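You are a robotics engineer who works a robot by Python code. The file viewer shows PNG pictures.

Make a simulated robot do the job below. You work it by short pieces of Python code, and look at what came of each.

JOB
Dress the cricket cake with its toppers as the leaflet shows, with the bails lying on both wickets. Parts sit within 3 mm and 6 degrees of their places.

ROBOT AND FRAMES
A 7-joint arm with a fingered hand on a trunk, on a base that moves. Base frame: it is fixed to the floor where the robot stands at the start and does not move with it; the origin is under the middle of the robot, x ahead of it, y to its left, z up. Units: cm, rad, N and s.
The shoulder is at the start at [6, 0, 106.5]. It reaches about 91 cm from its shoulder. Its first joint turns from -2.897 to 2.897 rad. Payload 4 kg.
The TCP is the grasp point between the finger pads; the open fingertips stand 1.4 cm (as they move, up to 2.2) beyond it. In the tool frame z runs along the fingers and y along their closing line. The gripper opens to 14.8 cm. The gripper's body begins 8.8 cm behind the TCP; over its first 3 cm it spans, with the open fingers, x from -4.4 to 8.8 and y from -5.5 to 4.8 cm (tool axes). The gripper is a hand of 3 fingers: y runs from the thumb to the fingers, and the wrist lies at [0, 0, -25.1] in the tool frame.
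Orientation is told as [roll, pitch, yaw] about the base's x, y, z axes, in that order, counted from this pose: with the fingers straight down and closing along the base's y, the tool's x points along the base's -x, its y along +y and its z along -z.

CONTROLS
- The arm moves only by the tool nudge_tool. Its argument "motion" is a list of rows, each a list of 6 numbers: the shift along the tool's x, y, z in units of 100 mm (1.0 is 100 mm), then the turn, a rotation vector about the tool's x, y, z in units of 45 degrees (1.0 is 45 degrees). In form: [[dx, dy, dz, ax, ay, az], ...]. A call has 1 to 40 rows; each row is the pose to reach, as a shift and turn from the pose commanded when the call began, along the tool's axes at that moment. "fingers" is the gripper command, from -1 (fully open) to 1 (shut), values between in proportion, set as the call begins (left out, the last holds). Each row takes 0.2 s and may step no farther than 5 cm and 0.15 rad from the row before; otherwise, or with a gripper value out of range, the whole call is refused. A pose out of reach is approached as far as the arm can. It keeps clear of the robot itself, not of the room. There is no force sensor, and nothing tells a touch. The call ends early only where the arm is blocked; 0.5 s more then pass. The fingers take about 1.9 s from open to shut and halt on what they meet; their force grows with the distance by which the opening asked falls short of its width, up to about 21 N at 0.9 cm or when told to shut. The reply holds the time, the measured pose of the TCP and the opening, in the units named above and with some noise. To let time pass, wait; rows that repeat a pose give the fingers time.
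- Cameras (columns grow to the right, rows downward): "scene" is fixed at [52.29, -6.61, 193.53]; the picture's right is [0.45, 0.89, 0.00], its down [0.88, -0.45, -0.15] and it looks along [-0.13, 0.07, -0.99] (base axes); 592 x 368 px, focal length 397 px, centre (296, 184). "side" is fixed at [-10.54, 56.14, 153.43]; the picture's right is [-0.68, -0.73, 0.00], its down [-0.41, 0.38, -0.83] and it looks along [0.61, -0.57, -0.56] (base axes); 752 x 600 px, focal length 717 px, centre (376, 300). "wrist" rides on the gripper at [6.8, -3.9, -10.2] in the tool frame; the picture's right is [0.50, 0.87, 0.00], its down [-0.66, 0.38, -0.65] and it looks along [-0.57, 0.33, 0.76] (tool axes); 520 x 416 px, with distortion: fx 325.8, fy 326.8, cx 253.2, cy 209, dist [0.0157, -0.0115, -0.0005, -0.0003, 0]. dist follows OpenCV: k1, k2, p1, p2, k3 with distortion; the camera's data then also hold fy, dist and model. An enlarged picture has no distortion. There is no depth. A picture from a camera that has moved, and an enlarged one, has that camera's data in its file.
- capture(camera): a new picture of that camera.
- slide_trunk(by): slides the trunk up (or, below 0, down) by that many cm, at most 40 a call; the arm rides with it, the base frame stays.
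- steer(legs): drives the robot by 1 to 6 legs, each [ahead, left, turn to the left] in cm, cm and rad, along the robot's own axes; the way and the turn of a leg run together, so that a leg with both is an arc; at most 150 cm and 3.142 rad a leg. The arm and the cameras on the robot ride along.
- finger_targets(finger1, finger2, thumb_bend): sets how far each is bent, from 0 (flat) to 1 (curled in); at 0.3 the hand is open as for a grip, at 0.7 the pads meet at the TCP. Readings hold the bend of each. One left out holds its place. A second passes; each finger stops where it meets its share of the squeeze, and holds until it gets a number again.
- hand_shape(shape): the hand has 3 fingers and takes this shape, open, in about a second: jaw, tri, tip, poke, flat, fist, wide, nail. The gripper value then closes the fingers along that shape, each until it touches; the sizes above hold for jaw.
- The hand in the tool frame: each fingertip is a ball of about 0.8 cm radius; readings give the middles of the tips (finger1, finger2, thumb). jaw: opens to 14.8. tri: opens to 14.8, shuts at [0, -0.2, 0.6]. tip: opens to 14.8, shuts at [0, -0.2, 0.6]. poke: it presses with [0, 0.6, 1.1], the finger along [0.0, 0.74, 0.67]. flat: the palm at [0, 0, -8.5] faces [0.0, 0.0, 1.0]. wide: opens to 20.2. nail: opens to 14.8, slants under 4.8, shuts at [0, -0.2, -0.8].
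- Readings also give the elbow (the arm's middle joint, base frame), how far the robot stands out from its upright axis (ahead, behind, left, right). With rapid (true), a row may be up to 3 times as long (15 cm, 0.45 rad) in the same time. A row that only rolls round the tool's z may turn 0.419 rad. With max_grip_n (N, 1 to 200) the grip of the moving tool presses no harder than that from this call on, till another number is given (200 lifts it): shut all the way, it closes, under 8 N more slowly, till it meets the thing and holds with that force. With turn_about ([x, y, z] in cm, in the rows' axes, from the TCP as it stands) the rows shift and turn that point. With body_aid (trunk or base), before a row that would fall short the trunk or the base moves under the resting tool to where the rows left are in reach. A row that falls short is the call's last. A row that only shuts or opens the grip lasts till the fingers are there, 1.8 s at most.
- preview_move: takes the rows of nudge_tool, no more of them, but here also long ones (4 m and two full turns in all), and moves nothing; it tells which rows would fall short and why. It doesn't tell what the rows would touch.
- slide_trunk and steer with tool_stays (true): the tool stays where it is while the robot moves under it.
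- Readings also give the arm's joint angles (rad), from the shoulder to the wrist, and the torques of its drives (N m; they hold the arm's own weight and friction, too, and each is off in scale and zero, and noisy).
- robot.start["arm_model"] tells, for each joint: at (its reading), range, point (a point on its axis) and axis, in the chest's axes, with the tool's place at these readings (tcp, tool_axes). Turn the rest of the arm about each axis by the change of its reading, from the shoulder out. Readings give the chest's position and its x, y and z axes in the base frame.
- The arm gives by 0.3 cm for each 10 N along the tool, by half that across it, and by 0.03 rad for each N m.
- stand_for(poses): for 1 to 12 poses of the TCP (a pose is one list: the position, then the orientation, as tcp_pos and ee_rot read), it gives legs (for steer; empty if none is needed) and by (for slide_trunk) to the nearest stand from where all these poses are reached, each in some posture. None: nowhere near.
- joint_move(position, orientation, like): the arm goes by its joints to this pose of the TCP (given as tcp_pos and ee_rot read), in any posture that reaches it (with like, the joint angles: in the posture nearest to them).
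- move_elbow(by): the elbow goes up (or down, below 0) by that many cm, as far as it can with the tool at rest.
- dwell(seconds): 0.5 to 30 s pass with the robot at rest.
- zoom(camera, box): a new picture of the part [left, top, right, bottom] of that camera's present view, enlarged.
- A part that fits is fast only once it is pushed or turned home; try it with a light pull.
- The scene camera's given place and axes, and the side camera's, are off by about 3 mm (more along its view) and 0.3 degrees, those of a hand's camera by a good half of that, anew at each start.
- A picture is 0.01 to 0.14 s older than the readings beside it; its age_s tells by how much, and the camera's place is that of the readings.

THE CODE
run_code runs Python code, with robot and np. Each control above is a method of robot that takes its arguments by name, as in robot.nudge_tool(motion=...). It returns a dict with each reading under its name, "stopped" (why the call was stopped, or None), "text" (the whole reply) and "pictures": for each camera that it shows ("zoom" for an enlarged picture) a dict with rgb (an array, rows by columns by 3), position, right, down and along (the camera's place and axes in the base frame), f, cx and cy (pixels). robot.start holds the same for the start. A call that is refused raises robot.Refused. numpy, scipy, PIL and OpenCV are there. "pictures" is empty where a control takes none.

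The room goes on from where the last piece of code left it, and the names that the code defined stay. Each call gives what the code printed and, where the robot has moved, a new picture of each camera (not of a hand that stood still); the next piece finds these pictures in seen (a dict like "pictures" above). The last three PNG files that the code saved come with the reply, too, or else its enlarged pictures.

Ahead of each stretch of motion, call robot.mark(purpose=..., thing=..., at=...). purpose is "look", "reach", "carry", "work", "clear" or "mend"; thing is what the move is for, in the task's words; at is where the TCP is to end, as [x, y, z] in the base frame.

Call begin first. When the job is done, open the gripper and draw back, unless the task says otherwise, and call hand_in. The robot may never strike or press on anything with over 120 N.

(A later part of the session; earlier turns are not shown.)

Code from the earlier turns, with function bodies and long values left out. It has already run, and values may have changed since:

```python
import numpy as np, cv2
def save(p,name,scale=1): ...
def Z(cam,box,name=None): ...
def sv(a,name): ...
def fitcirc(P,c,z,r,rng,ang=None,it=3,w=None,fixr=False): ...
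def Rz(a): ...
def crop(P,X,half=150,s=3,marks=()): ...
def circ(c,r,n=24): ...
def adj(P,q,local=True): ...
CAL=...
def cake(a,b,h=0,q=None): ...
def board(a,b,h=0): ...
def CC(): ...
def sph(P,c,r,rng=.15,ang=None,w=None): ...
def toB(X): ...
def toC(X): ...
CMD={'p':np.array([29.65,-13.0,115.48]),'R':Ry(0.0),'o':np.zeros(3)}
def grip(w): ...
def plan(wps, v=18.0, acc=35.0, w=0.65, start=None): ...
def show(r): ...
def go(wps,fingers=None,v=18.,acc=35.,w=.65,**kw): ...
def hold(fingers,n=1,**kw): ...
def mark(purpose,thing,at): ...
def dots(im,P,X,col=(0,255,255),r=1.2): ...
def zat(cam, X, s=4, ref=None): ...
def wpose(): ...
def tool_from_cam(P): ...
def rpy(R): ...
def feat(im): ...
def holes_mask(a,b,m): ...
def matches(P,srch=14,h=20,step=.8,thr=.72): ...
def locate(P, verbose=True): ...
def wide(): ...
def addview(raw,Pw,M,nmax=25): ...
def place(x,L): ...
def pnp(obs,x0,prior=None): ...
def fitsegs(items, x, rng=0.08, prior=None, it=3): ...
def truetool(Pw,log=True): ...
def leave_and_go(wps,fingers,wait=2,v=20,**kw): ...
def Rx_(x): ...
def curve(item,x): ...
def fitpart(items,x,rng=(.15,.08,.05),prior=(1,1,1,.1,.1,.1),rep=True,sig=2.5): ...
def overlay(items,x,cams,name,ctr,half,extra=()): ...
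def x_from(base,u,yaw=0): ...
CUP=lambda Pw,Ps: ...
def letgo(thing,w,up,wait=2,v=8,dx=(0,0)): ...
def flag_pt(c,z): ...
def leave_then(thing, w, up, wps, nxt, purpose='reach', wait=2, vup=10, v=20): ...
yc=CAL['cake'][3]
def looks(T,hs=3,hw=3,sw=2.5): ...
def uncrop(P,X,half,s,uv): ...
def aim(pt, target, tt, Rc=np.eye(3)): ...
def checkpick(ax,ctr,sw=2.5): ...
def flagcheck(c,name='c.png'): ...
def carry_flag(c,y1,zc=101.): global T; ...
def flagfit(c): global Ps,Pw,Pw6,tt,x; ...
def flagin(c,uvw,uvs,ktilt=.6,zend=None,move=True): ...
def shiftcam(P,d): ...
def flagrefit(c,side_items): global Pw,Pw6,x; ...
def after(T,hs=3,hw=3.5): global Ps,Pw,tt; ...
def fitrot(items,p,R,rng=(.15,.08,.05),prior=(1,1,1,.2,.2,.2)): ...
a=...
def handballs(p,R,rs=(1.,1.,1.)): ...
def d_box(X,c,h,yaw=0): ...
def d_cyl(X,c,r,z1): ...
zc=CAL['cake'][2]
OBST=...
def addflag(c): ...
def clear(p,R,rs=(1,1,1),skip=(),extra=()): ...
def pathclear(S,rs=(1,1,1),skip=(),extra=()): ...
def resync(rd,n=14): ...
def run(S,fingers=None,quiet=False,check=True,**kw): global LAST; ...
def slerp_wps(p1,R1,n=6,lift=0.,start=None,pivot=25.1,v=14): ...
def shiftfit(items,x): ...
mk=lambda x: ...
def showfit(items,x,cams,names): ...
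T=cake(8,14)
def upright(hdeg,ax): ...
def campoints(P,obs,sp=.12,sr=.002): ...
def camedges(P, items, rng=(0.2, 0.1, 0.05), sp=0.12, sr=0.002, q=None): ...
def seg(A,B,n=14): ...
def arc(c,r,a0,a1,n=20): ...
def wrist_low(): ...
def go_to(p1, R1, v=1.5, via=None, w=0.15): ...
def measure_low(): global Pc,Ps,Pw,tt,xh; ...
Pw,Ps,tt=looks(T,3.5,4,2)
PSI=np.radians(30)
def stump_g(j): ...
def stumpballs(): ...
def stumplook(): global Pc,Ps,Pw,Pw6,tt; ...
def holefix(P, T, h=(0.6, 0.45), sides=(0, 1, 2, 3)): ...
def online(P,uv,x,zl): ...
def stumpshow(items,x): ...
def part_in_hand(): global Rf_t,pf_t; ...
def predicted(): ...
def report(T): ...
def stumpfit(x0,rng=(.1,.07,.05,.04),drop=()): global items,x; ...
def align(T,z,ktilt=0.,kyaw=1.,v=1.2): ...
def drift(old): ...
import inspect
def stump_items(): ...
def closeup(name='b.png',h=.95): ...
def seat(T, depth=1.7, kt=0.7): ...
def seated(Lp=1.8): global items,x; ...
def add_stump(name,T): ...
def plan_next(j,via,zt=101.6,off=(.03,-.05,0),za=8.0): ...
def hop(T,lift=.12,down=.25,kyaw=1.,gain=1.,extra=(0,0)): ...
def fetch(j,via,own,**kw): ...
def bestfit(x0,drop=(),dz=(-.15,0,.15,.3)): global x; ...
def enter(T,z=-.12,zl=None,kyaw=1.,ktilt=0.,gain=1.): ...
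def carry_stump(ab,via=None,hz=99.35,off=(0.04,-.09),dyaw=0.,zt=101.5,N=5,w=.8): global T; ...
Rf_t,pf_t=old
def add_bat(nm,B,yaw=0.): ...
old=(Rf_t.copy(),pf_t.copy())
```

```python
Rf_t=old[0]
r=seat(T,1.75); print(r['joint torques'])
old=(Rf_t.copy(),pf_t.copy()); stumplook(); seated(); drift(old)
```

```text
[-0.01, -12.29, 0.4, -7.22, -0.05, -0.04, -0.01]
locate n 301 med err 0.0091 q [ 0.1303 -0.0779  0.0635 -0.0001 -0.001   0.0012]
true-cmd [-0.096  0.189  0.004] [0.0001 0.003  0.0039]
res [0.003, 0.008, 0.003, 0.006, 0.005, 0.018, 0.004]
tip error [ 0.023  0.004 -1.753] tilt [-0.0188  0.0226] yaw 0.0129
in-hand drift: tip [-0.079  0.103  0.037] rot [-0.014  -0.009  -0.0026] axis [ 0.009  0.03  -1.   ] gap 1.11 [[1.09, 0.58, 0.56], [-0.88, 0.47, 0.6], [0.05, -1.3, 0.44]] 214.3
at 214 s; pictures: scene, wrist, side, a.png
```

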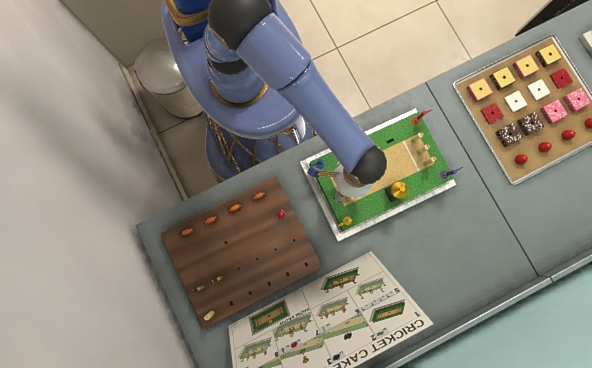

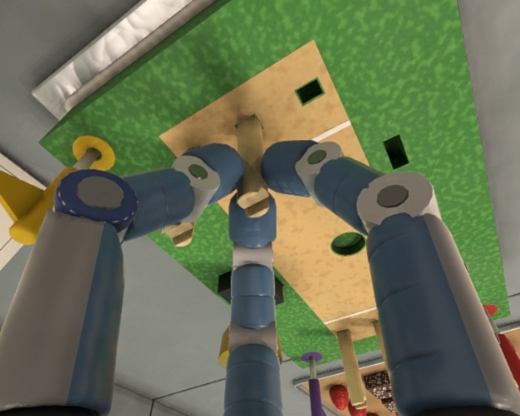

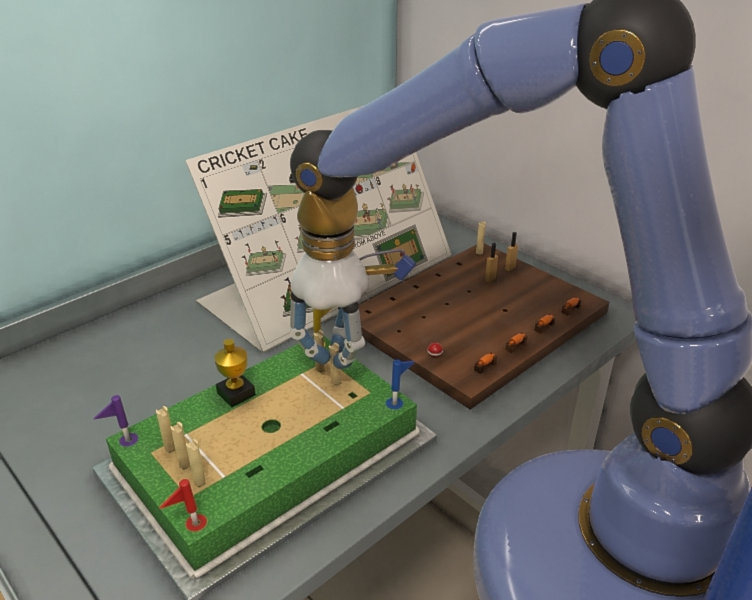

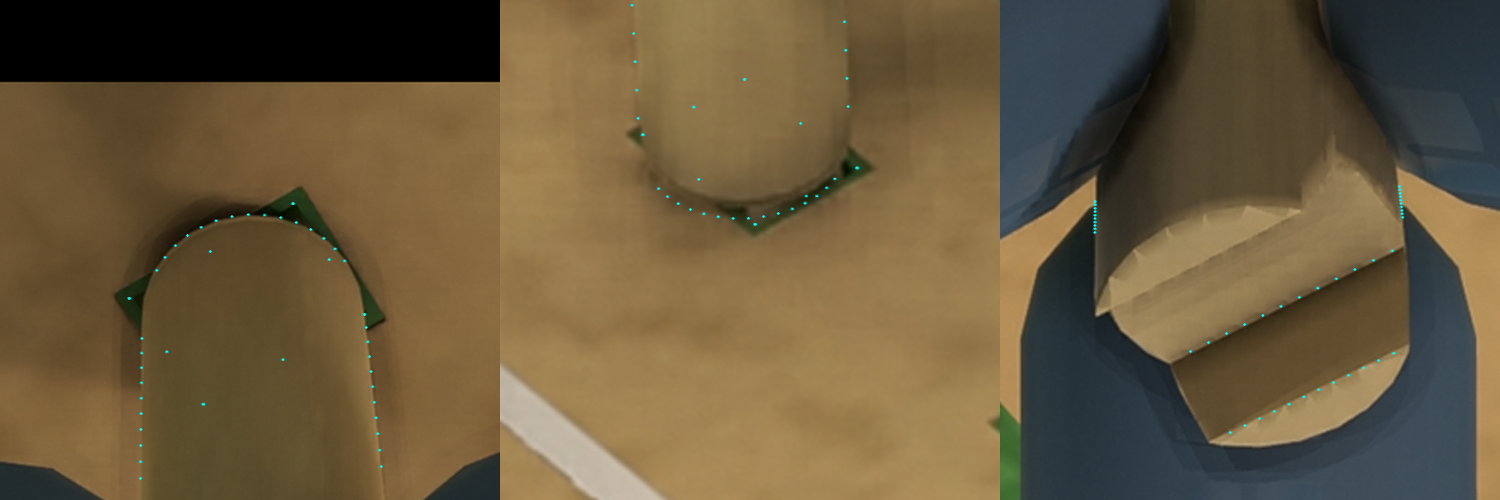

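```python
add_stump('s4',T)
fetch(5,[[50,-4,101.8]],'s4',za=7.0)
```

```text
19 {'s3': (1.52, 'f20.25', 0.0), 's4': (0.51, 'th0', 0.0), 'bs5': (0.55, 'f10', 17.5), 'bat1': (1.14, 'f11.5', 19.0)}
[[1.76, 1.02, 0.61], [-1.83, 1.05, 0.55], [-0.07, -2.16, 0.57]]
{'stopped': None, 'clock': 220.0, 'tcp_pos': [58.91, -33.26, 93.62], 'ee_rot': [-0.004, 0.002, 0.52], 'finger_gap': 2.55, 'bend': [0.63, 0.63, 0.63], 'fingertips': [[1.77, 1.13, 0.59], [-1.83, 1.05, 0.55], [-0.07, -2.16, 0.57]]}
  q [0.593, 0.983, 0.087, 0.81, -0.079, 1.349, -2.618] tau [0.28, -21.73, 0.23, -8.32, 0.0, -0.09, 0.01] chest [0.05, 0.04, 106.48]
  cmd [ 58.882 -33.303  93.583] [0.     0.     0.5236]
at 220 s; pictures: scene, wrist, side, a.png, b.png
```

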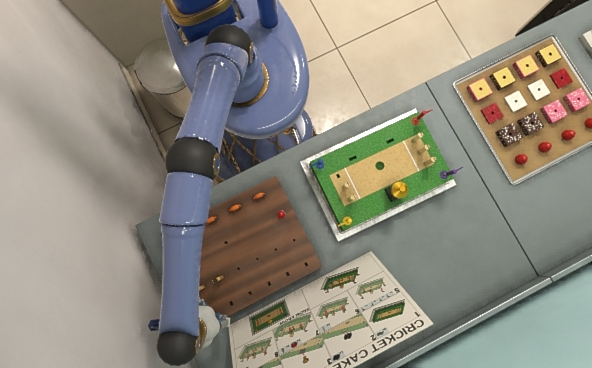

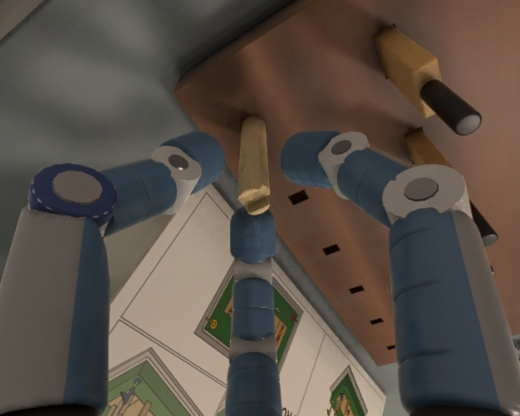

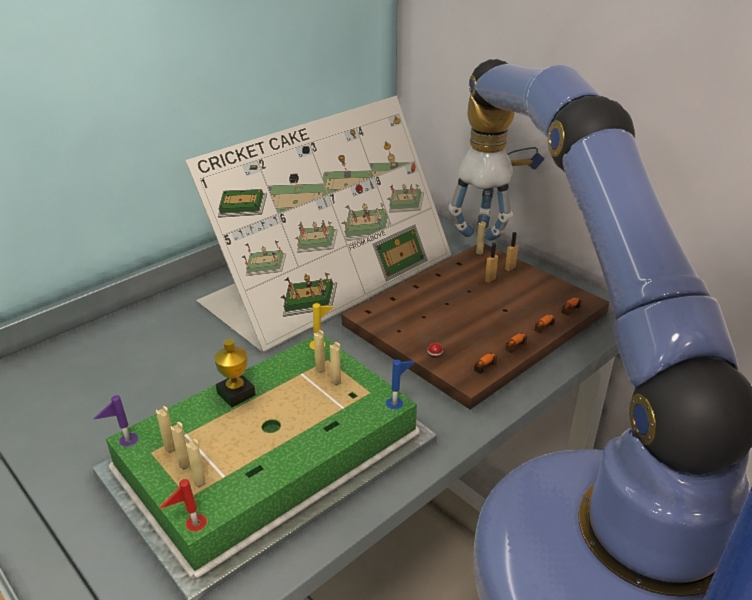

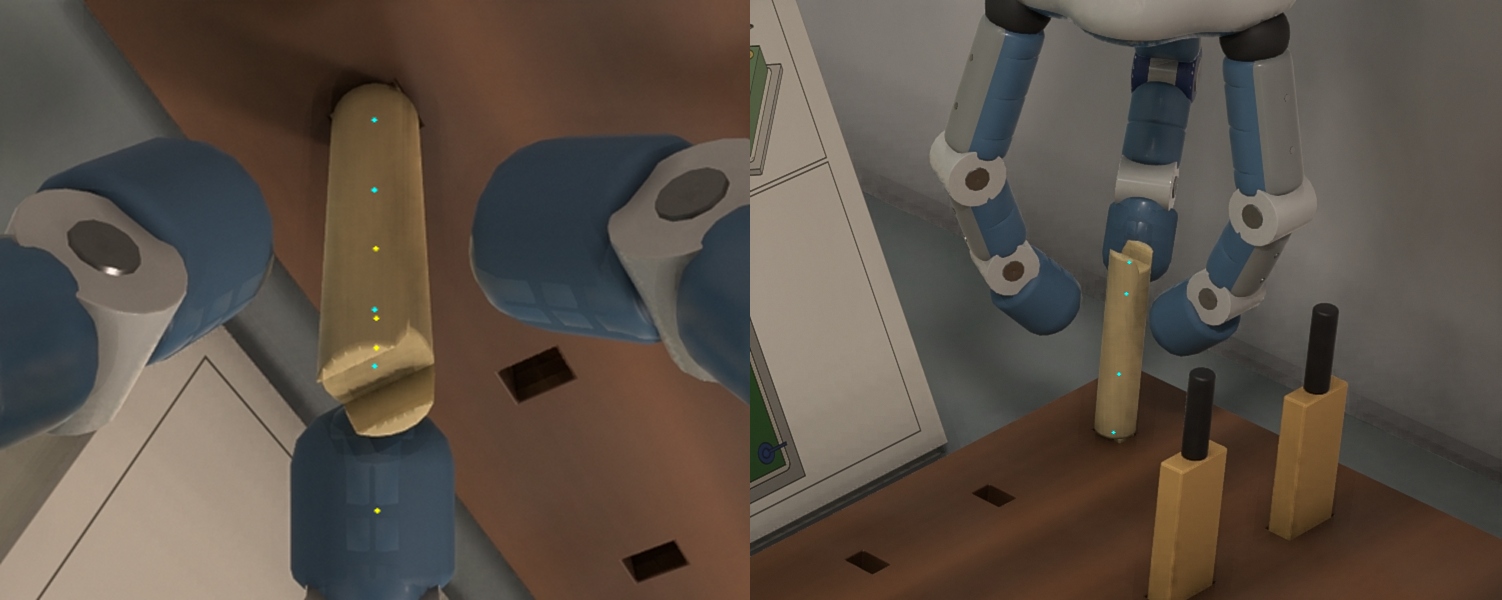

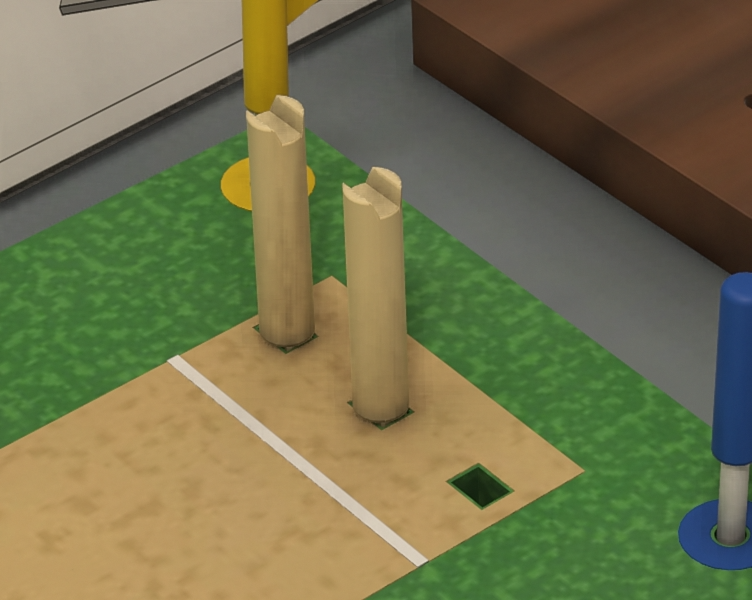

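```python
OBST.pop('bs5')
r=carry_stump((-3.4,-11),via=[[43.5,-1,101.7]],dyaw=.0)
ZIN=0; stumplook(); e=bestfit(np.r_[tt[0]+[0,0,-6.87],0,0,yc]); print(pf_t)
```

```text
20 {'bat1': (1.52, 'f11.75', 0.0), 'bat0': (2.89, 'stump', 6.5), 's4': (1.49, 'f20.25', 20.0), 'blue': (2.23, 'f11', 20.0)}
221.1 0.88 [[1.06, 0.52, 0.52], [-1.13, 0.57, 0.59], [-0.03, -1.1, 0.59]]
{'stopped': None, 'clock': 225.6, 'tcp_pos': [42.41, 11.3, 99.38], 'ee_rot': [-0.001, 0.003, 0.496], 'finger_gap': 0.99, 'bend': [0.68, 0.68, 0.68], 'fingertips': [[1.07, 0.67, 0.51], [-1.14, 0.55, 0.48], [0.0, -1.07, 0.49]]}
  q [0.045, 0.175, 0.384, 1.988, -0.079, 0.995, -1.689] tau [0.25, -9.47, 0.04, -7.91, -0.04, -0.01, -0.01] chest [0.04, 0.05, 106.48]
  cmd [42.325 11.277 99.35 ] [0.     0.     0.4944]
locate n 242 med err 0.0098 q [ 0.1167 -0.078   0.0049 -0.0033 -0.0022 -0.0003]
true-cmd [-0.088  0.182 -0.   ] [-0.0017  0.0012  0.0011]
res [0.001, 0.002, 0.012, 0.012, 0.007, 0.011, 0.005, 0.028, 0.005, 0.005, 0.004, 0.001, 0.013, 0.025]
tip error [-0.079  0.066  0.271] tilt [0.0069 0.0277] yaw 0.0279
[0.02449791 0.00027822 6.89241221]
at 226 s; pictures: scene, wrist, side, a.png
```

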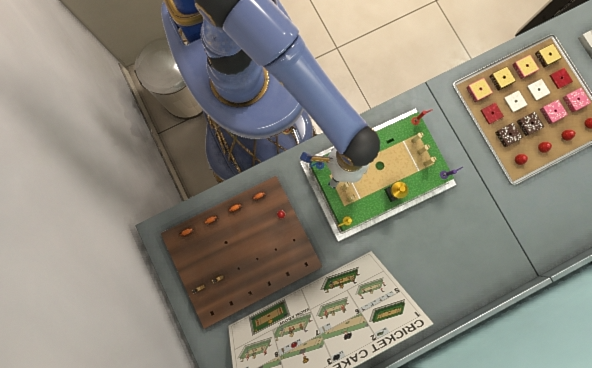

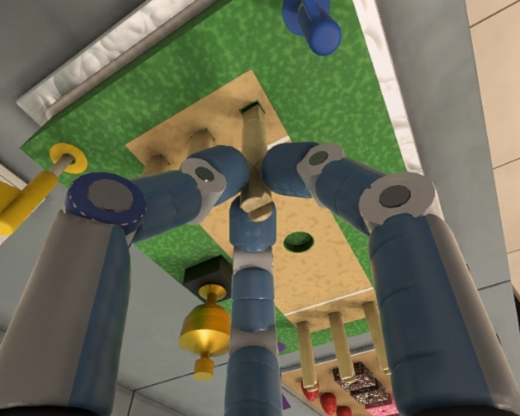

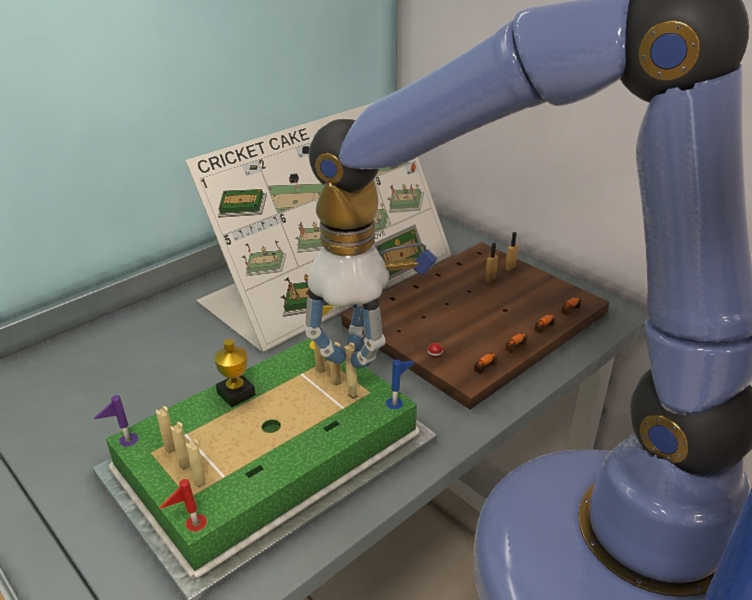

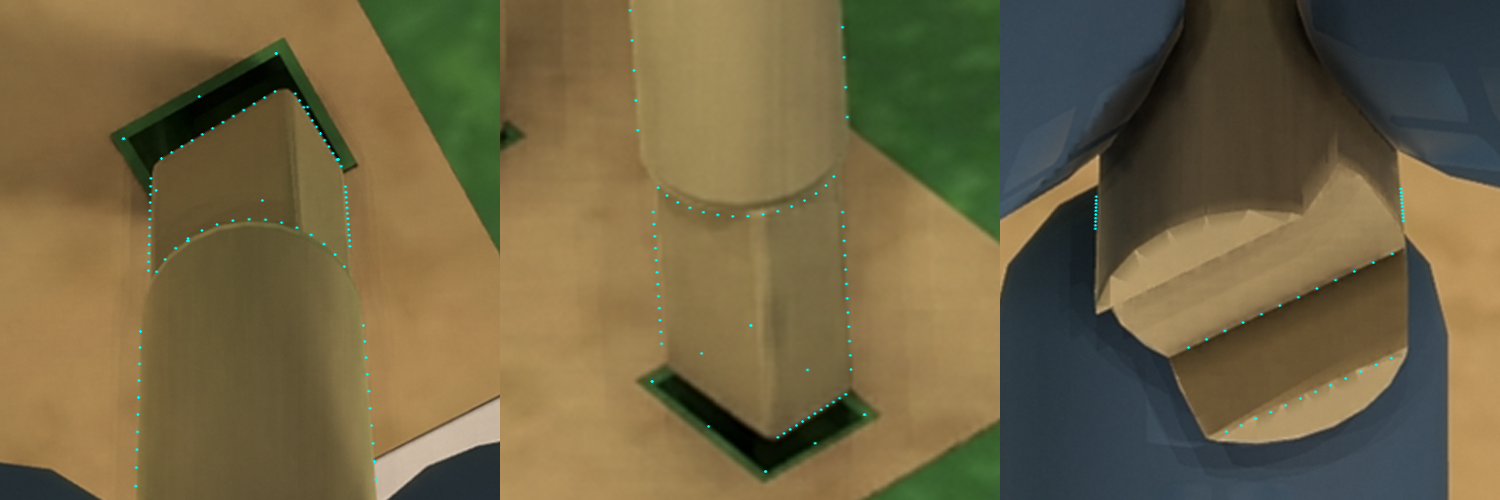

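```python
old=(Rf_t.copy(),pf_t.copy())
r=enter(T+[-.015,.005,0],-.13,kyaw=.8)
ZIN=.4; stumplook(); e=stumpfit(predicted(),drop=(0,1,6,7,8)); drift(old); closeup()
```

```text
locate n 246 med err 0.0103 q [ 0.1306 -0.0596 -0.0629 -0.001  -0.0036 -0.0022]
true-cmd [-0.095  0.149 -0.032] [-0.0021  0.0021 -0.0026]
res [0.007, 0.004, 0.009, 0.009, 0.007, 0.006, 0.003, 0.009, 0.01]
tip error [-0.037  0.052 -0.174] tilt [0.006  0.0131] yaw -0.0094
in-hand drift: tip [-0.032  0.078  0.012] rot [-0.012  -0.009   0.0114] axis [-0.008  0.008 -1.   ] gap 0.89 [[1.05, 0.75, 0.58], [-1.1, 0.66, 0.57], [-0.02, -1.07, 0.55]] 226.8
at 227 s; pictures: scene, wrist, side, a.png, b.png
```

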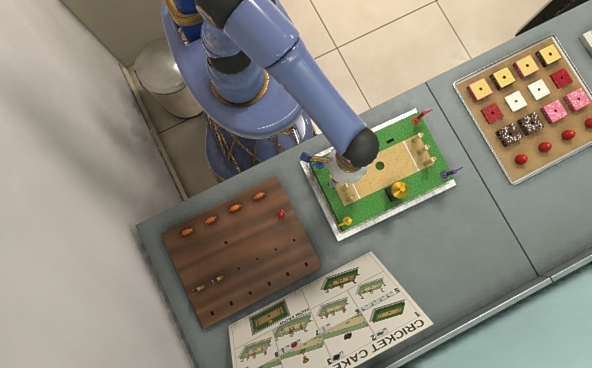

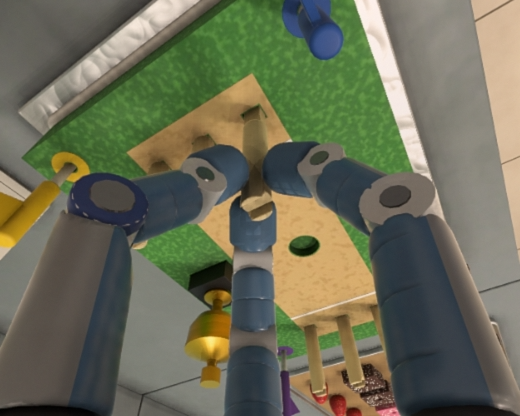

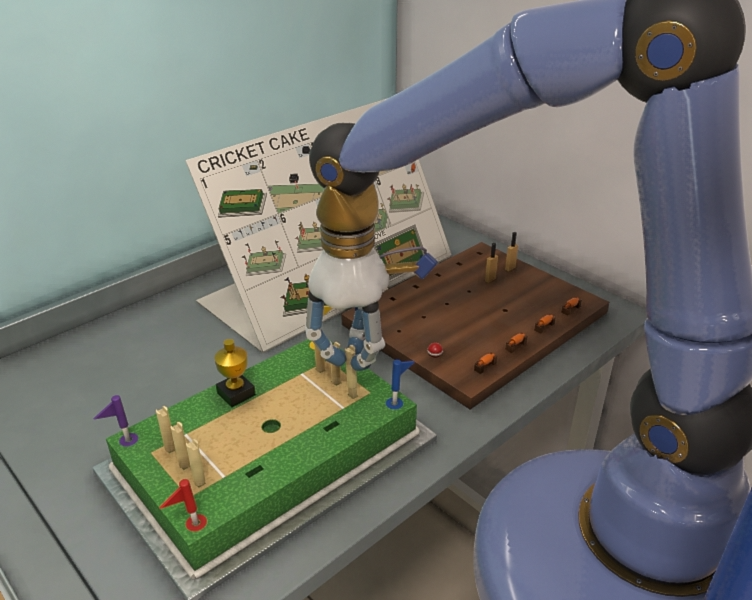

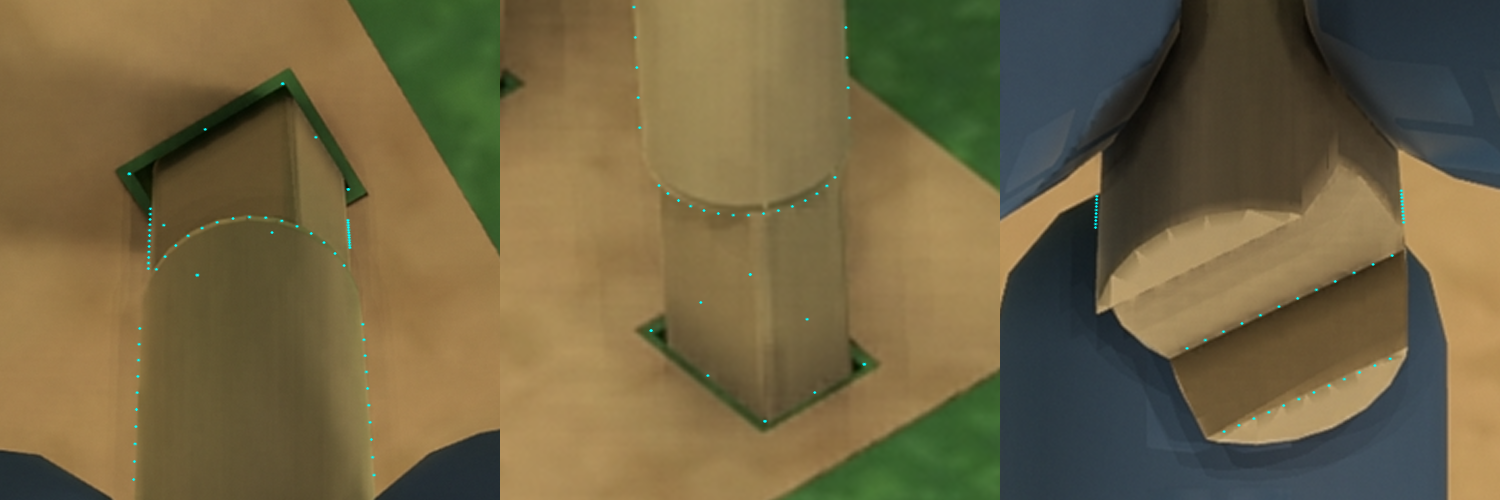

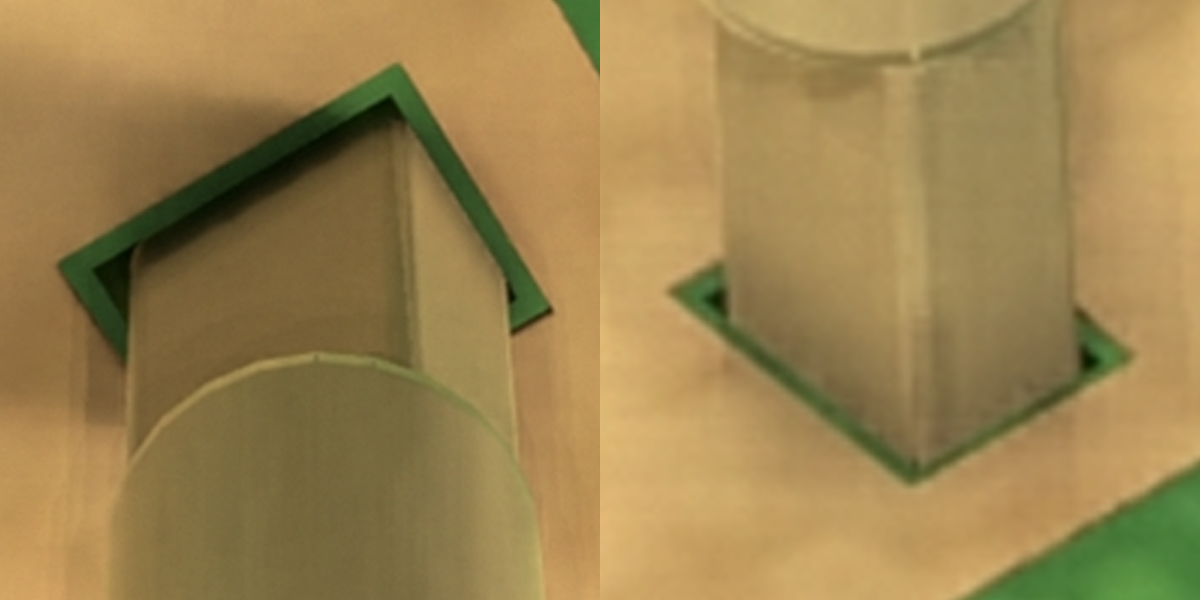

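```python
r=seat(T,1.75,kt=.9); print(r['joint torques'])
old=(Rf_t.copy(),pf_t.copy()); stumplook(); seated(); drift(old)
```

```text
[0.01, -10.09, 0.29, -7.11, 0.02, 0.01, 0.03]
locate n 237 med err 0.0101 q [ 0.0846 -0.0722 -0.0106 -0.0023 -0.0016 -0.0015]
true-cmd [-0.073  0.086 -0.004] [-0.0015  0.0009 -0.002 ]
res [0.002, 0.008, 0.004, 0.004, 0.007, 0.014, 0.003]
tip error [-0.027  0.002 -1.751] tilt [ 0.0079 -0.0035] yaw -0.005
in-hand drift: tip [-0.041  0.126  0.029] rot [-0.0156 -0.0044 -0.0038] axis [-0.004 -0.008 -1.   ] gap 0.92 [[1.12, 0.72, 0.55], [-1.1, 0.66, 0.57], [-0.02, -1.07, 0.55]] 228.1
at 228 s; pictures: scene, wrist, side, a.png
```

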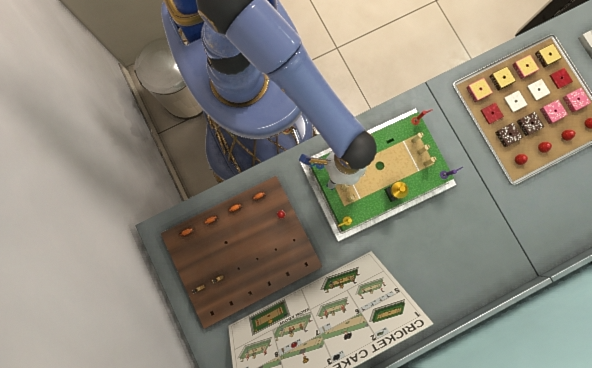

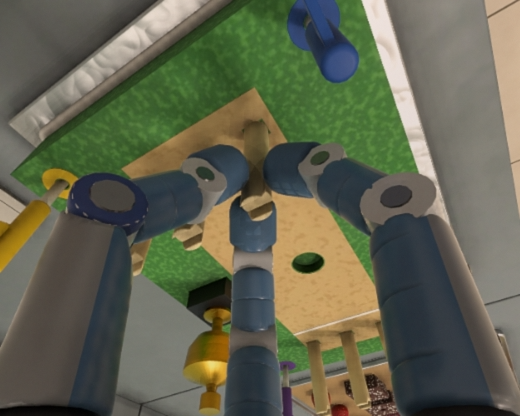

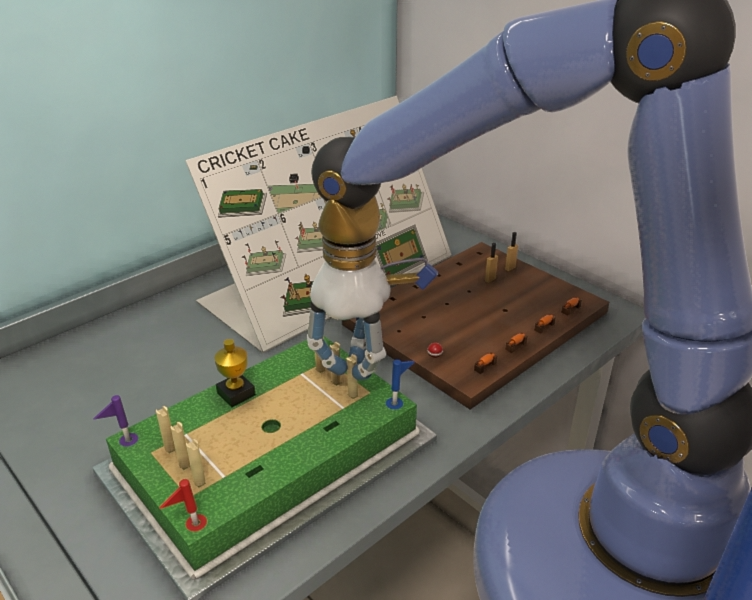

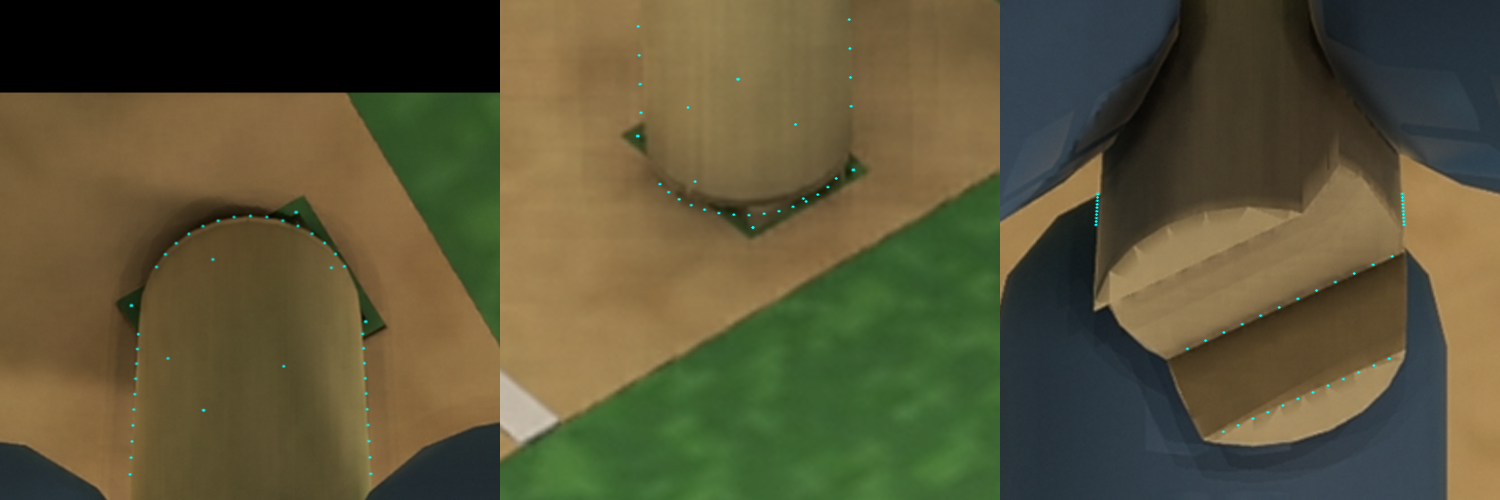

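```python
add_stump('s5',T)
C0=CC(); print(type(C0), list(C0) if isinstance(C0,dict) else len(C0))
Pside0=C0['side'] if isinstance(C0,dict) else C0[1]
print(Pside0['rgb'].shape,Pside0['cx'],Pside0['cy'],Pside0['f'])
Pb=zat('side',board(-3.5,13.5,.65),6); Pwell=zat('side',cake(-1.2,0,0),6); Pw_=zat('wrist',cake(-1.2,0,0),6)
sv(np.hstack([np.asarray(Pb['rgb']),np.asarray(Pwell['rgb'])]),'a.png'); save(Pw_,'b.png')
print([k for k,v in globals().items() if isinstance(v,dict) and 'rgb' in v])
```

```text
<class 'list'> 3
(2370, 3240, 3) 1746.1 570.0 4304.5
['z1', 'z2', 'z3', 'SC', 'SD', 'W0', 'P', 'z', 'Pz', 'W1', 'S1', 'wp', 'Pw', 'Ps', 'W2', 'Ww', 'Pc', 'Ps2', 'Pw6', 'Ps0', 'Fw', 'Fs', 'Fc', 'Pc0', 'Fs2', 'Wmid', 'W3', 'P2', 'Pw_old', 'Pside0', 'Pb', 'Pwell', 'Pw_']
at 228 s; pictures: a.png, b.png
```

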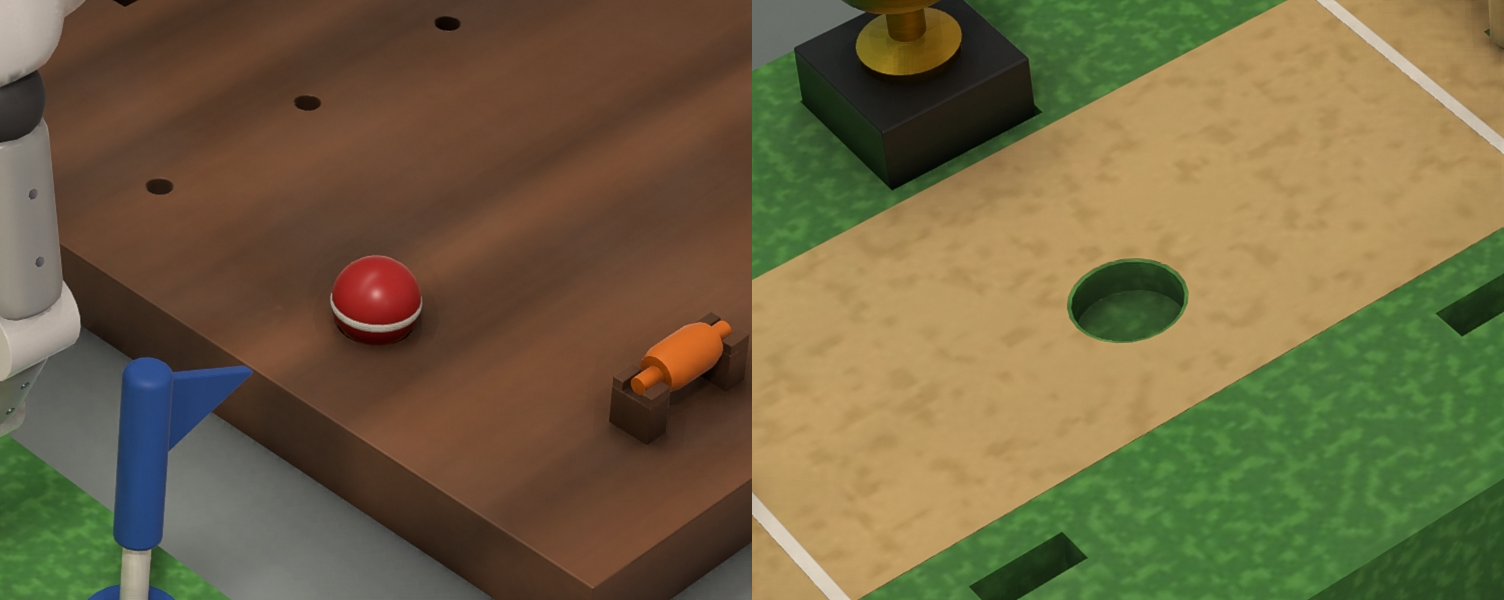

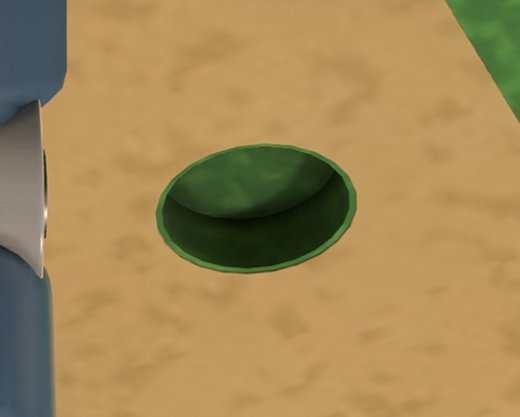

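```python
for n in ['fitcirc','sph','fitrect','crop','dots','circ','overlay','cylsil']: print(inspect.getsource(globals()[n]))
im=Pside0['rgb']; print(Pside0['cx']/6, Pside0['cy']/6)
ox=376*6-Pside0['cx']; oy=300*6-Pside0['cy']
def sc(l,t,r,b): return im[int(t*6-oy):int(b*6-oy),int(l*6-ox):int(r*6-ox)]
a=sc(330,160,445,290); sv(cv2.resize(a,None,fx=1.6,fy=1.6,interpolation=cv2.INTER_CUBIC),'a.png')
a=sc(265,255,355,330); sv(cv2.resize(a,None,fx=2,fy=2,interpolation=cv2.INTER_CUBIC),'b.png')
```

```text
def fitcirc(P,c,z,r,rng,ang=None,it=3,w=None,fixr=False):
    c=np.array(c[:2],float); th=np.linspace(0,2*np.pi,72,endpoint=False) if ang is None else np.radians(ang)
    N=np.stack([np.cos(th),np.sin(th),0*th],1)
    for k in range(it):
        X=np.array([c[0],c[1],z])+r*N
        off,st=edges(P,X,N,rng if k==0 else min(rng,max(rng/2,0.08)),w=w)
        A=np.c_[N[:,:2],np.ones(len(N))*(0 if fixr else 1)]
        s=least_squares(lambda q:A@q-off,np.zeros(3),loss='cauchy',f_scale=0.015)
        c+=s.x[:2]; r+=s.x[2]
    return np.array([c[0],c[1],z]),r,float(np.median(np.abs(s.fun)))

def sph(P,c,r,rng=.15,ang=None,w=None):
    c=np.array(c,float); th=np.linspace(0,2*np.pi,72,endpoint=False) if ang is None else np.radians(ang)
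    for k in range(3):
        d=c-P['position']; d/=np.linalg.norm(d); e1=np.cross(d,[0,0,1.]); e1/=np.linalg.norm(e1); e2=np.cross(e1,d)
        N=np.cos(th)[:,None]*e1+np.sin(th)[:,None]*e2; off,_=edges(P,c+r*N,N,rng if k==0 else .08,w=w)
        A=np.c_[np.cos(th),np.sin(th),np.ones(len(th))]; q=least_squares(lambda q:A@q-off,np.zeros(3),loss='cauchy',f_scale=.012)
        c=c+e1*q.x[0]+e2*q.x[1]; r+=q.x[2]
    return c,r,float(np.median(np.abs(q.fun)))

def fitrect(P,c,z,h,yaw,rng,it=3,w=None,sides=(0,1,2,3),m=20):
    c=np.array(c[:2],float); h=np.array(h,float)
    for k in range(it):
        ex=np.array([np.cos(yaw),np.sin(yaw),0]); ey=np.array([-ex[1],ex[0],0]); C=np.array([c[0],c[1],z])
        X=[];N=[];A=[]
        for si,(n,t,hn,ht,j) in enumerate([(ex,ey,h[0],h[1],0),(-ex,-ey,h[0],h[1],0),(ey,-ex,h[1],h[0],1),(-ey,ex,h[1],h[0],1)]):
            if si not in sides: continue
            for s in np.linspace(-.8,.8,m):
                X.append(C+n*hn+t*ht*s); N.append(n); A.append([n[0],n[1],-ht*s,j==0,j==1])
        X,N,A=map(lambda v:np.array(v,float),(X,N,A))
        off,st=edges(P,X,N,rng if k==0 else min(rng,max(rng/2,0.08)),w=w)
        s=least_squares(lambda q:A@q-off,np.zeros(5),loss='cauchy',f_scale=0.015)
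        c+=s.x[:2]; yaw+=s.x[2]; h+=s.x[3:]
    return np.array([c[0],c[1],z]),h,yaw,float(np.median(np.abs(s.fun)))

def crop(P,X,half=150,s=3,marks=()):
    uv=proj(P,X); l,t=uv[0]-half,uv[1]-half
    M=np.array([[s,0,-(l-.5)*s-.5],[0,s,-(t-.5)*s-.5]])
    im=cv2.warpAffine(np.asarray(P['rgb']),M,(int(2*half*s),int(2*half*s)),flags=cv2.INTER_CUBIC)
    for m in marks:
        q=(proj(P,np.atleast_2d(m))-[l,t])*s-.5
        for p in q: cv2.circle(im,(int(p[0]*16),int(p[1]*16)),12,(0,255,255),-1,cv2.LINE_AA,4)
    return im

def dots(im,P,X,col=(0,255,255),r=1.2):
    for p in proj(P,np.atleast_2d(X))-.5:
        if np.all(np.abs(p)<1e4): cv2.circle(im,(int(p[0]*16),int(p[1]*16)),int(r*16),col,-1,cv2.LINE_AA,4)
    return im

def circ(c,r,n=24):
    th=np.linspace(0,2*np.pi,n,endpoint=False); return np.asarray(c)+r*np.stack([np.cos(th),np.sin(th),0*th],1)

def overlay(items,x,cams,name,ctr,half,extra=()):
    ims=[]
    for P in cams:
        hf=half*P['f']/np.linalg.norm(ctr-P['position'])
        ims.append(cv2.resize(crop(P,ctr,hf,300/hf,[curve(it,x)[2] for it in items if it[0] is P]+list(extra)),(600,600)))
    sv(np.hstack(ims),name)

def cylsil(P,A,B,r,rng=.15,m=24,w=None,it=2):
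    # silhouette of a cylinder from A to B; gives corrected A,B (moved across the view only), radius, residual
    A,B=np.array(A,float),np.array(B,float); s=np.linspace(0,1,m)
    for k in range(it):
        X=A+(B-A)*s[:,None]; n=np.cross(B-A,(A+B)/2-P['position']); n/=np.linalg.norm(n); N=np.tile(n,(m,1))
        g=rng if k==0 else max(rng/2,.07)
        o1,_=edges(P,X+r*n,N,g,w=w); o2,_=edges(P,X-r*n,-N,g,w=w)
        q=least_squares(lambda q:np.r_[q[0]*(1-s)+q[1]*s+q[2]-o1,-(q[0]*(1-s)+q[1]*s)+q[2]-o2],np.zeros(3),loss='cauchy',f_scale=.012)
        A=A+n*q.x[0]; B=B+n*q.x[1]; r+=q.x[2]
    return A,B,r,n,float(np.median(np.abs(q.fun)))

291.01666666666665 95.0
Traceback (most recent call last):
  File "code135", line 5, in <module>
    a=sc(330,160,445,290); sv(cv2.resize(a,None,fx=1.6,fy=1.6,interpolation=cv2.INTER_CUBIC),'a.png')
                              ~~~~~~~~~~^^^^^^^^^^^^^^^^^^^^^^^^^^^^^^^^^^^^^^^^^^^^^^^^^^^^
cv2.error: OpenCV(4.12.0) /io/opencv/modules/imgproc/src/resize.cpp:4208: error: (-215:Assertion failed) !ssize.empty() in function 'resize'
at 228 s; pictures: none, as the robot has not moved
```

```python
a=Z('side',[365,205,490,305]); b=Z('side',[225,230,350,330]); sv(np.hstack([np.asarray(a['rgb']),np.asarray(b['rgb'])]),'a.png')
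Ww=wide(); q,M=locate(Ww); Pw_=adj(Pw_,q)
for P in (Pwell,Pw_):
    c,r_,res=fitcirc(P,cake(-1.2,0),zc-.0,1.17,.08); print(toC(c).round(3),round(r_,3),res)
    c,r_,res=fitcirc(P,cake(-1.2,0),zc-.03,1.08,.04); print(' inner',toC(c).round(3),round(r_,3),res)
ims=[]
for P in (Pwell,Pw_):
    c=cake(-1.2,0,-.3); hf=1.6*P['f']/np.linalg.norm(c-P['position']); ims.append(cv2.resize(crop(P,c,hf,300/hf,[circ(cake(-1.2,0,-.03),1.09,36),circ(cake(-1.2,0,-.8),1.09,36)]),(600,600)))
sv(np.hstack(ims)*1.3,'b.png')
Pc=zat('scene',board(-3.5,13.5,.65),6)
for P in (Pb,Pc):
    c,r_,res=sph(P,board(-3.5,13.5,.65),1.05,.15,ang=np.linspace(10,170,30) if P is Pb else None); print(toB(c).round(3),round(r_,3),res)
```

```text
locate n 237 med err 0.0102 q [ 0.0851 -0.07   -0.0126 -0.0023 -0.0016 -0.0015]
[-1.201  0.002  0.   ] 1.215 0.003121686404446619
 inner [-1.204  0.001 -0.03 ] 1.136 0.00506578751583585
[-1.199  0.014  0.   ] 1.217 0.002485644465447054
 inner [-1.195  0.014 -0.03 ] 1.136 0.002328870701198217
[-3.495 13.498  0.657] 1.074 0.00443894719708416
[-3.507 13.505  0.651] 1.065 0.009971880998931619
at 228 s; pictures: a.png, b.png
```

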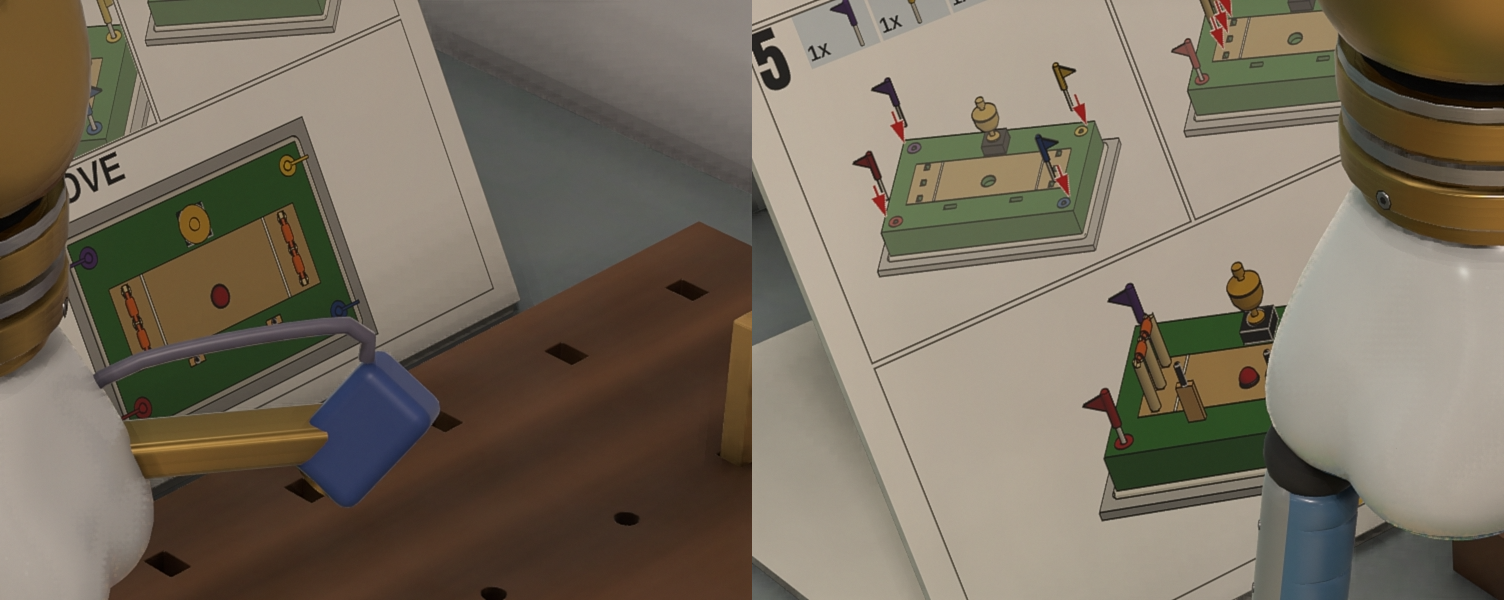

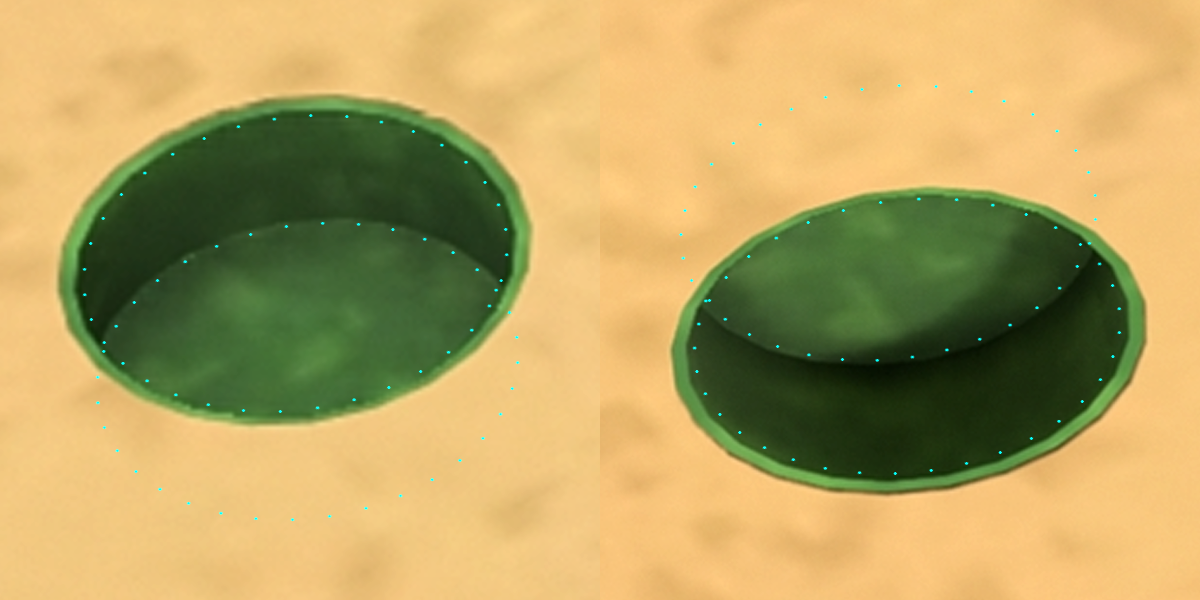

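```python
BALL=board(-3.5,13.5,.655); g=np.r_[BALL[:2]+[.03,-.08],CAL['board'][2]+1.53]
p=CMD['p']; S=plan([dict(p=[p[0],p[1],101.3],o=[0,0,CMD['o'][2]],v=9,r=1.0),dict(p=[g[0],g[1]+1.5,101.3],o=[0,0,PSI],r=6),dict(p=g+[0,0,3],r=2.),dict(p=g+[0,0,.5],v=7),dict(p=g,v=2)],v=18)
pc=pathclear(S,(2.45,)*3,skip=('table',)); print(len(S),pc); assert all(v[0]>.6 for v in pc.values())
mark('clear','stump',p+[0,0,4]); r=hold(grip(3.5),1,quiet=True); print(r['fingertips'])
mark('reach','ball',g); r=run(S)
checkpick([BALL],BALL,sw=2.5)
Pc=zat('side',cake(0,-11,3),5); save(Pc,'b.png')
```

```text
13 {'blue': (1.22, 'f11', 0.0), 's4': (1.3, 'f20', 0.0), 's5': (0.87, 'f20', 0.0)}
[[2.14, 1.18, 0.6], [-2.15, 1.31, 0.62], [0.02, -2.54, 0.6]]
{'stopped': None, 'clock': 232.5, 'tcp_pos': [44.34, -6.51, 89.81], 'ee_rot': [0.001, -0.003, 0.522], 'finger_gap': 3.45, 'bend': [0.61, 0.61, 0.61], 'fingertips': [[2.14, 1.18, 0.6], [-2.15, 1.31, 0.62], [0.02, -2.54, 0.6]]}
  q [0.326, 0.353, 0.185, 2.079, -0.091, 0.719, -2.178] tau [-0.13, -12.53, 0.13, -5.85, 0.01, -0.08, 0.03] chest [0.05, 0.04, 106.48]
  cmd [44.335 -6.358 89.863] [0.     0.     0.5236]
at 233 s; pictures: scene, wrist, side, a.png, b.png
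```

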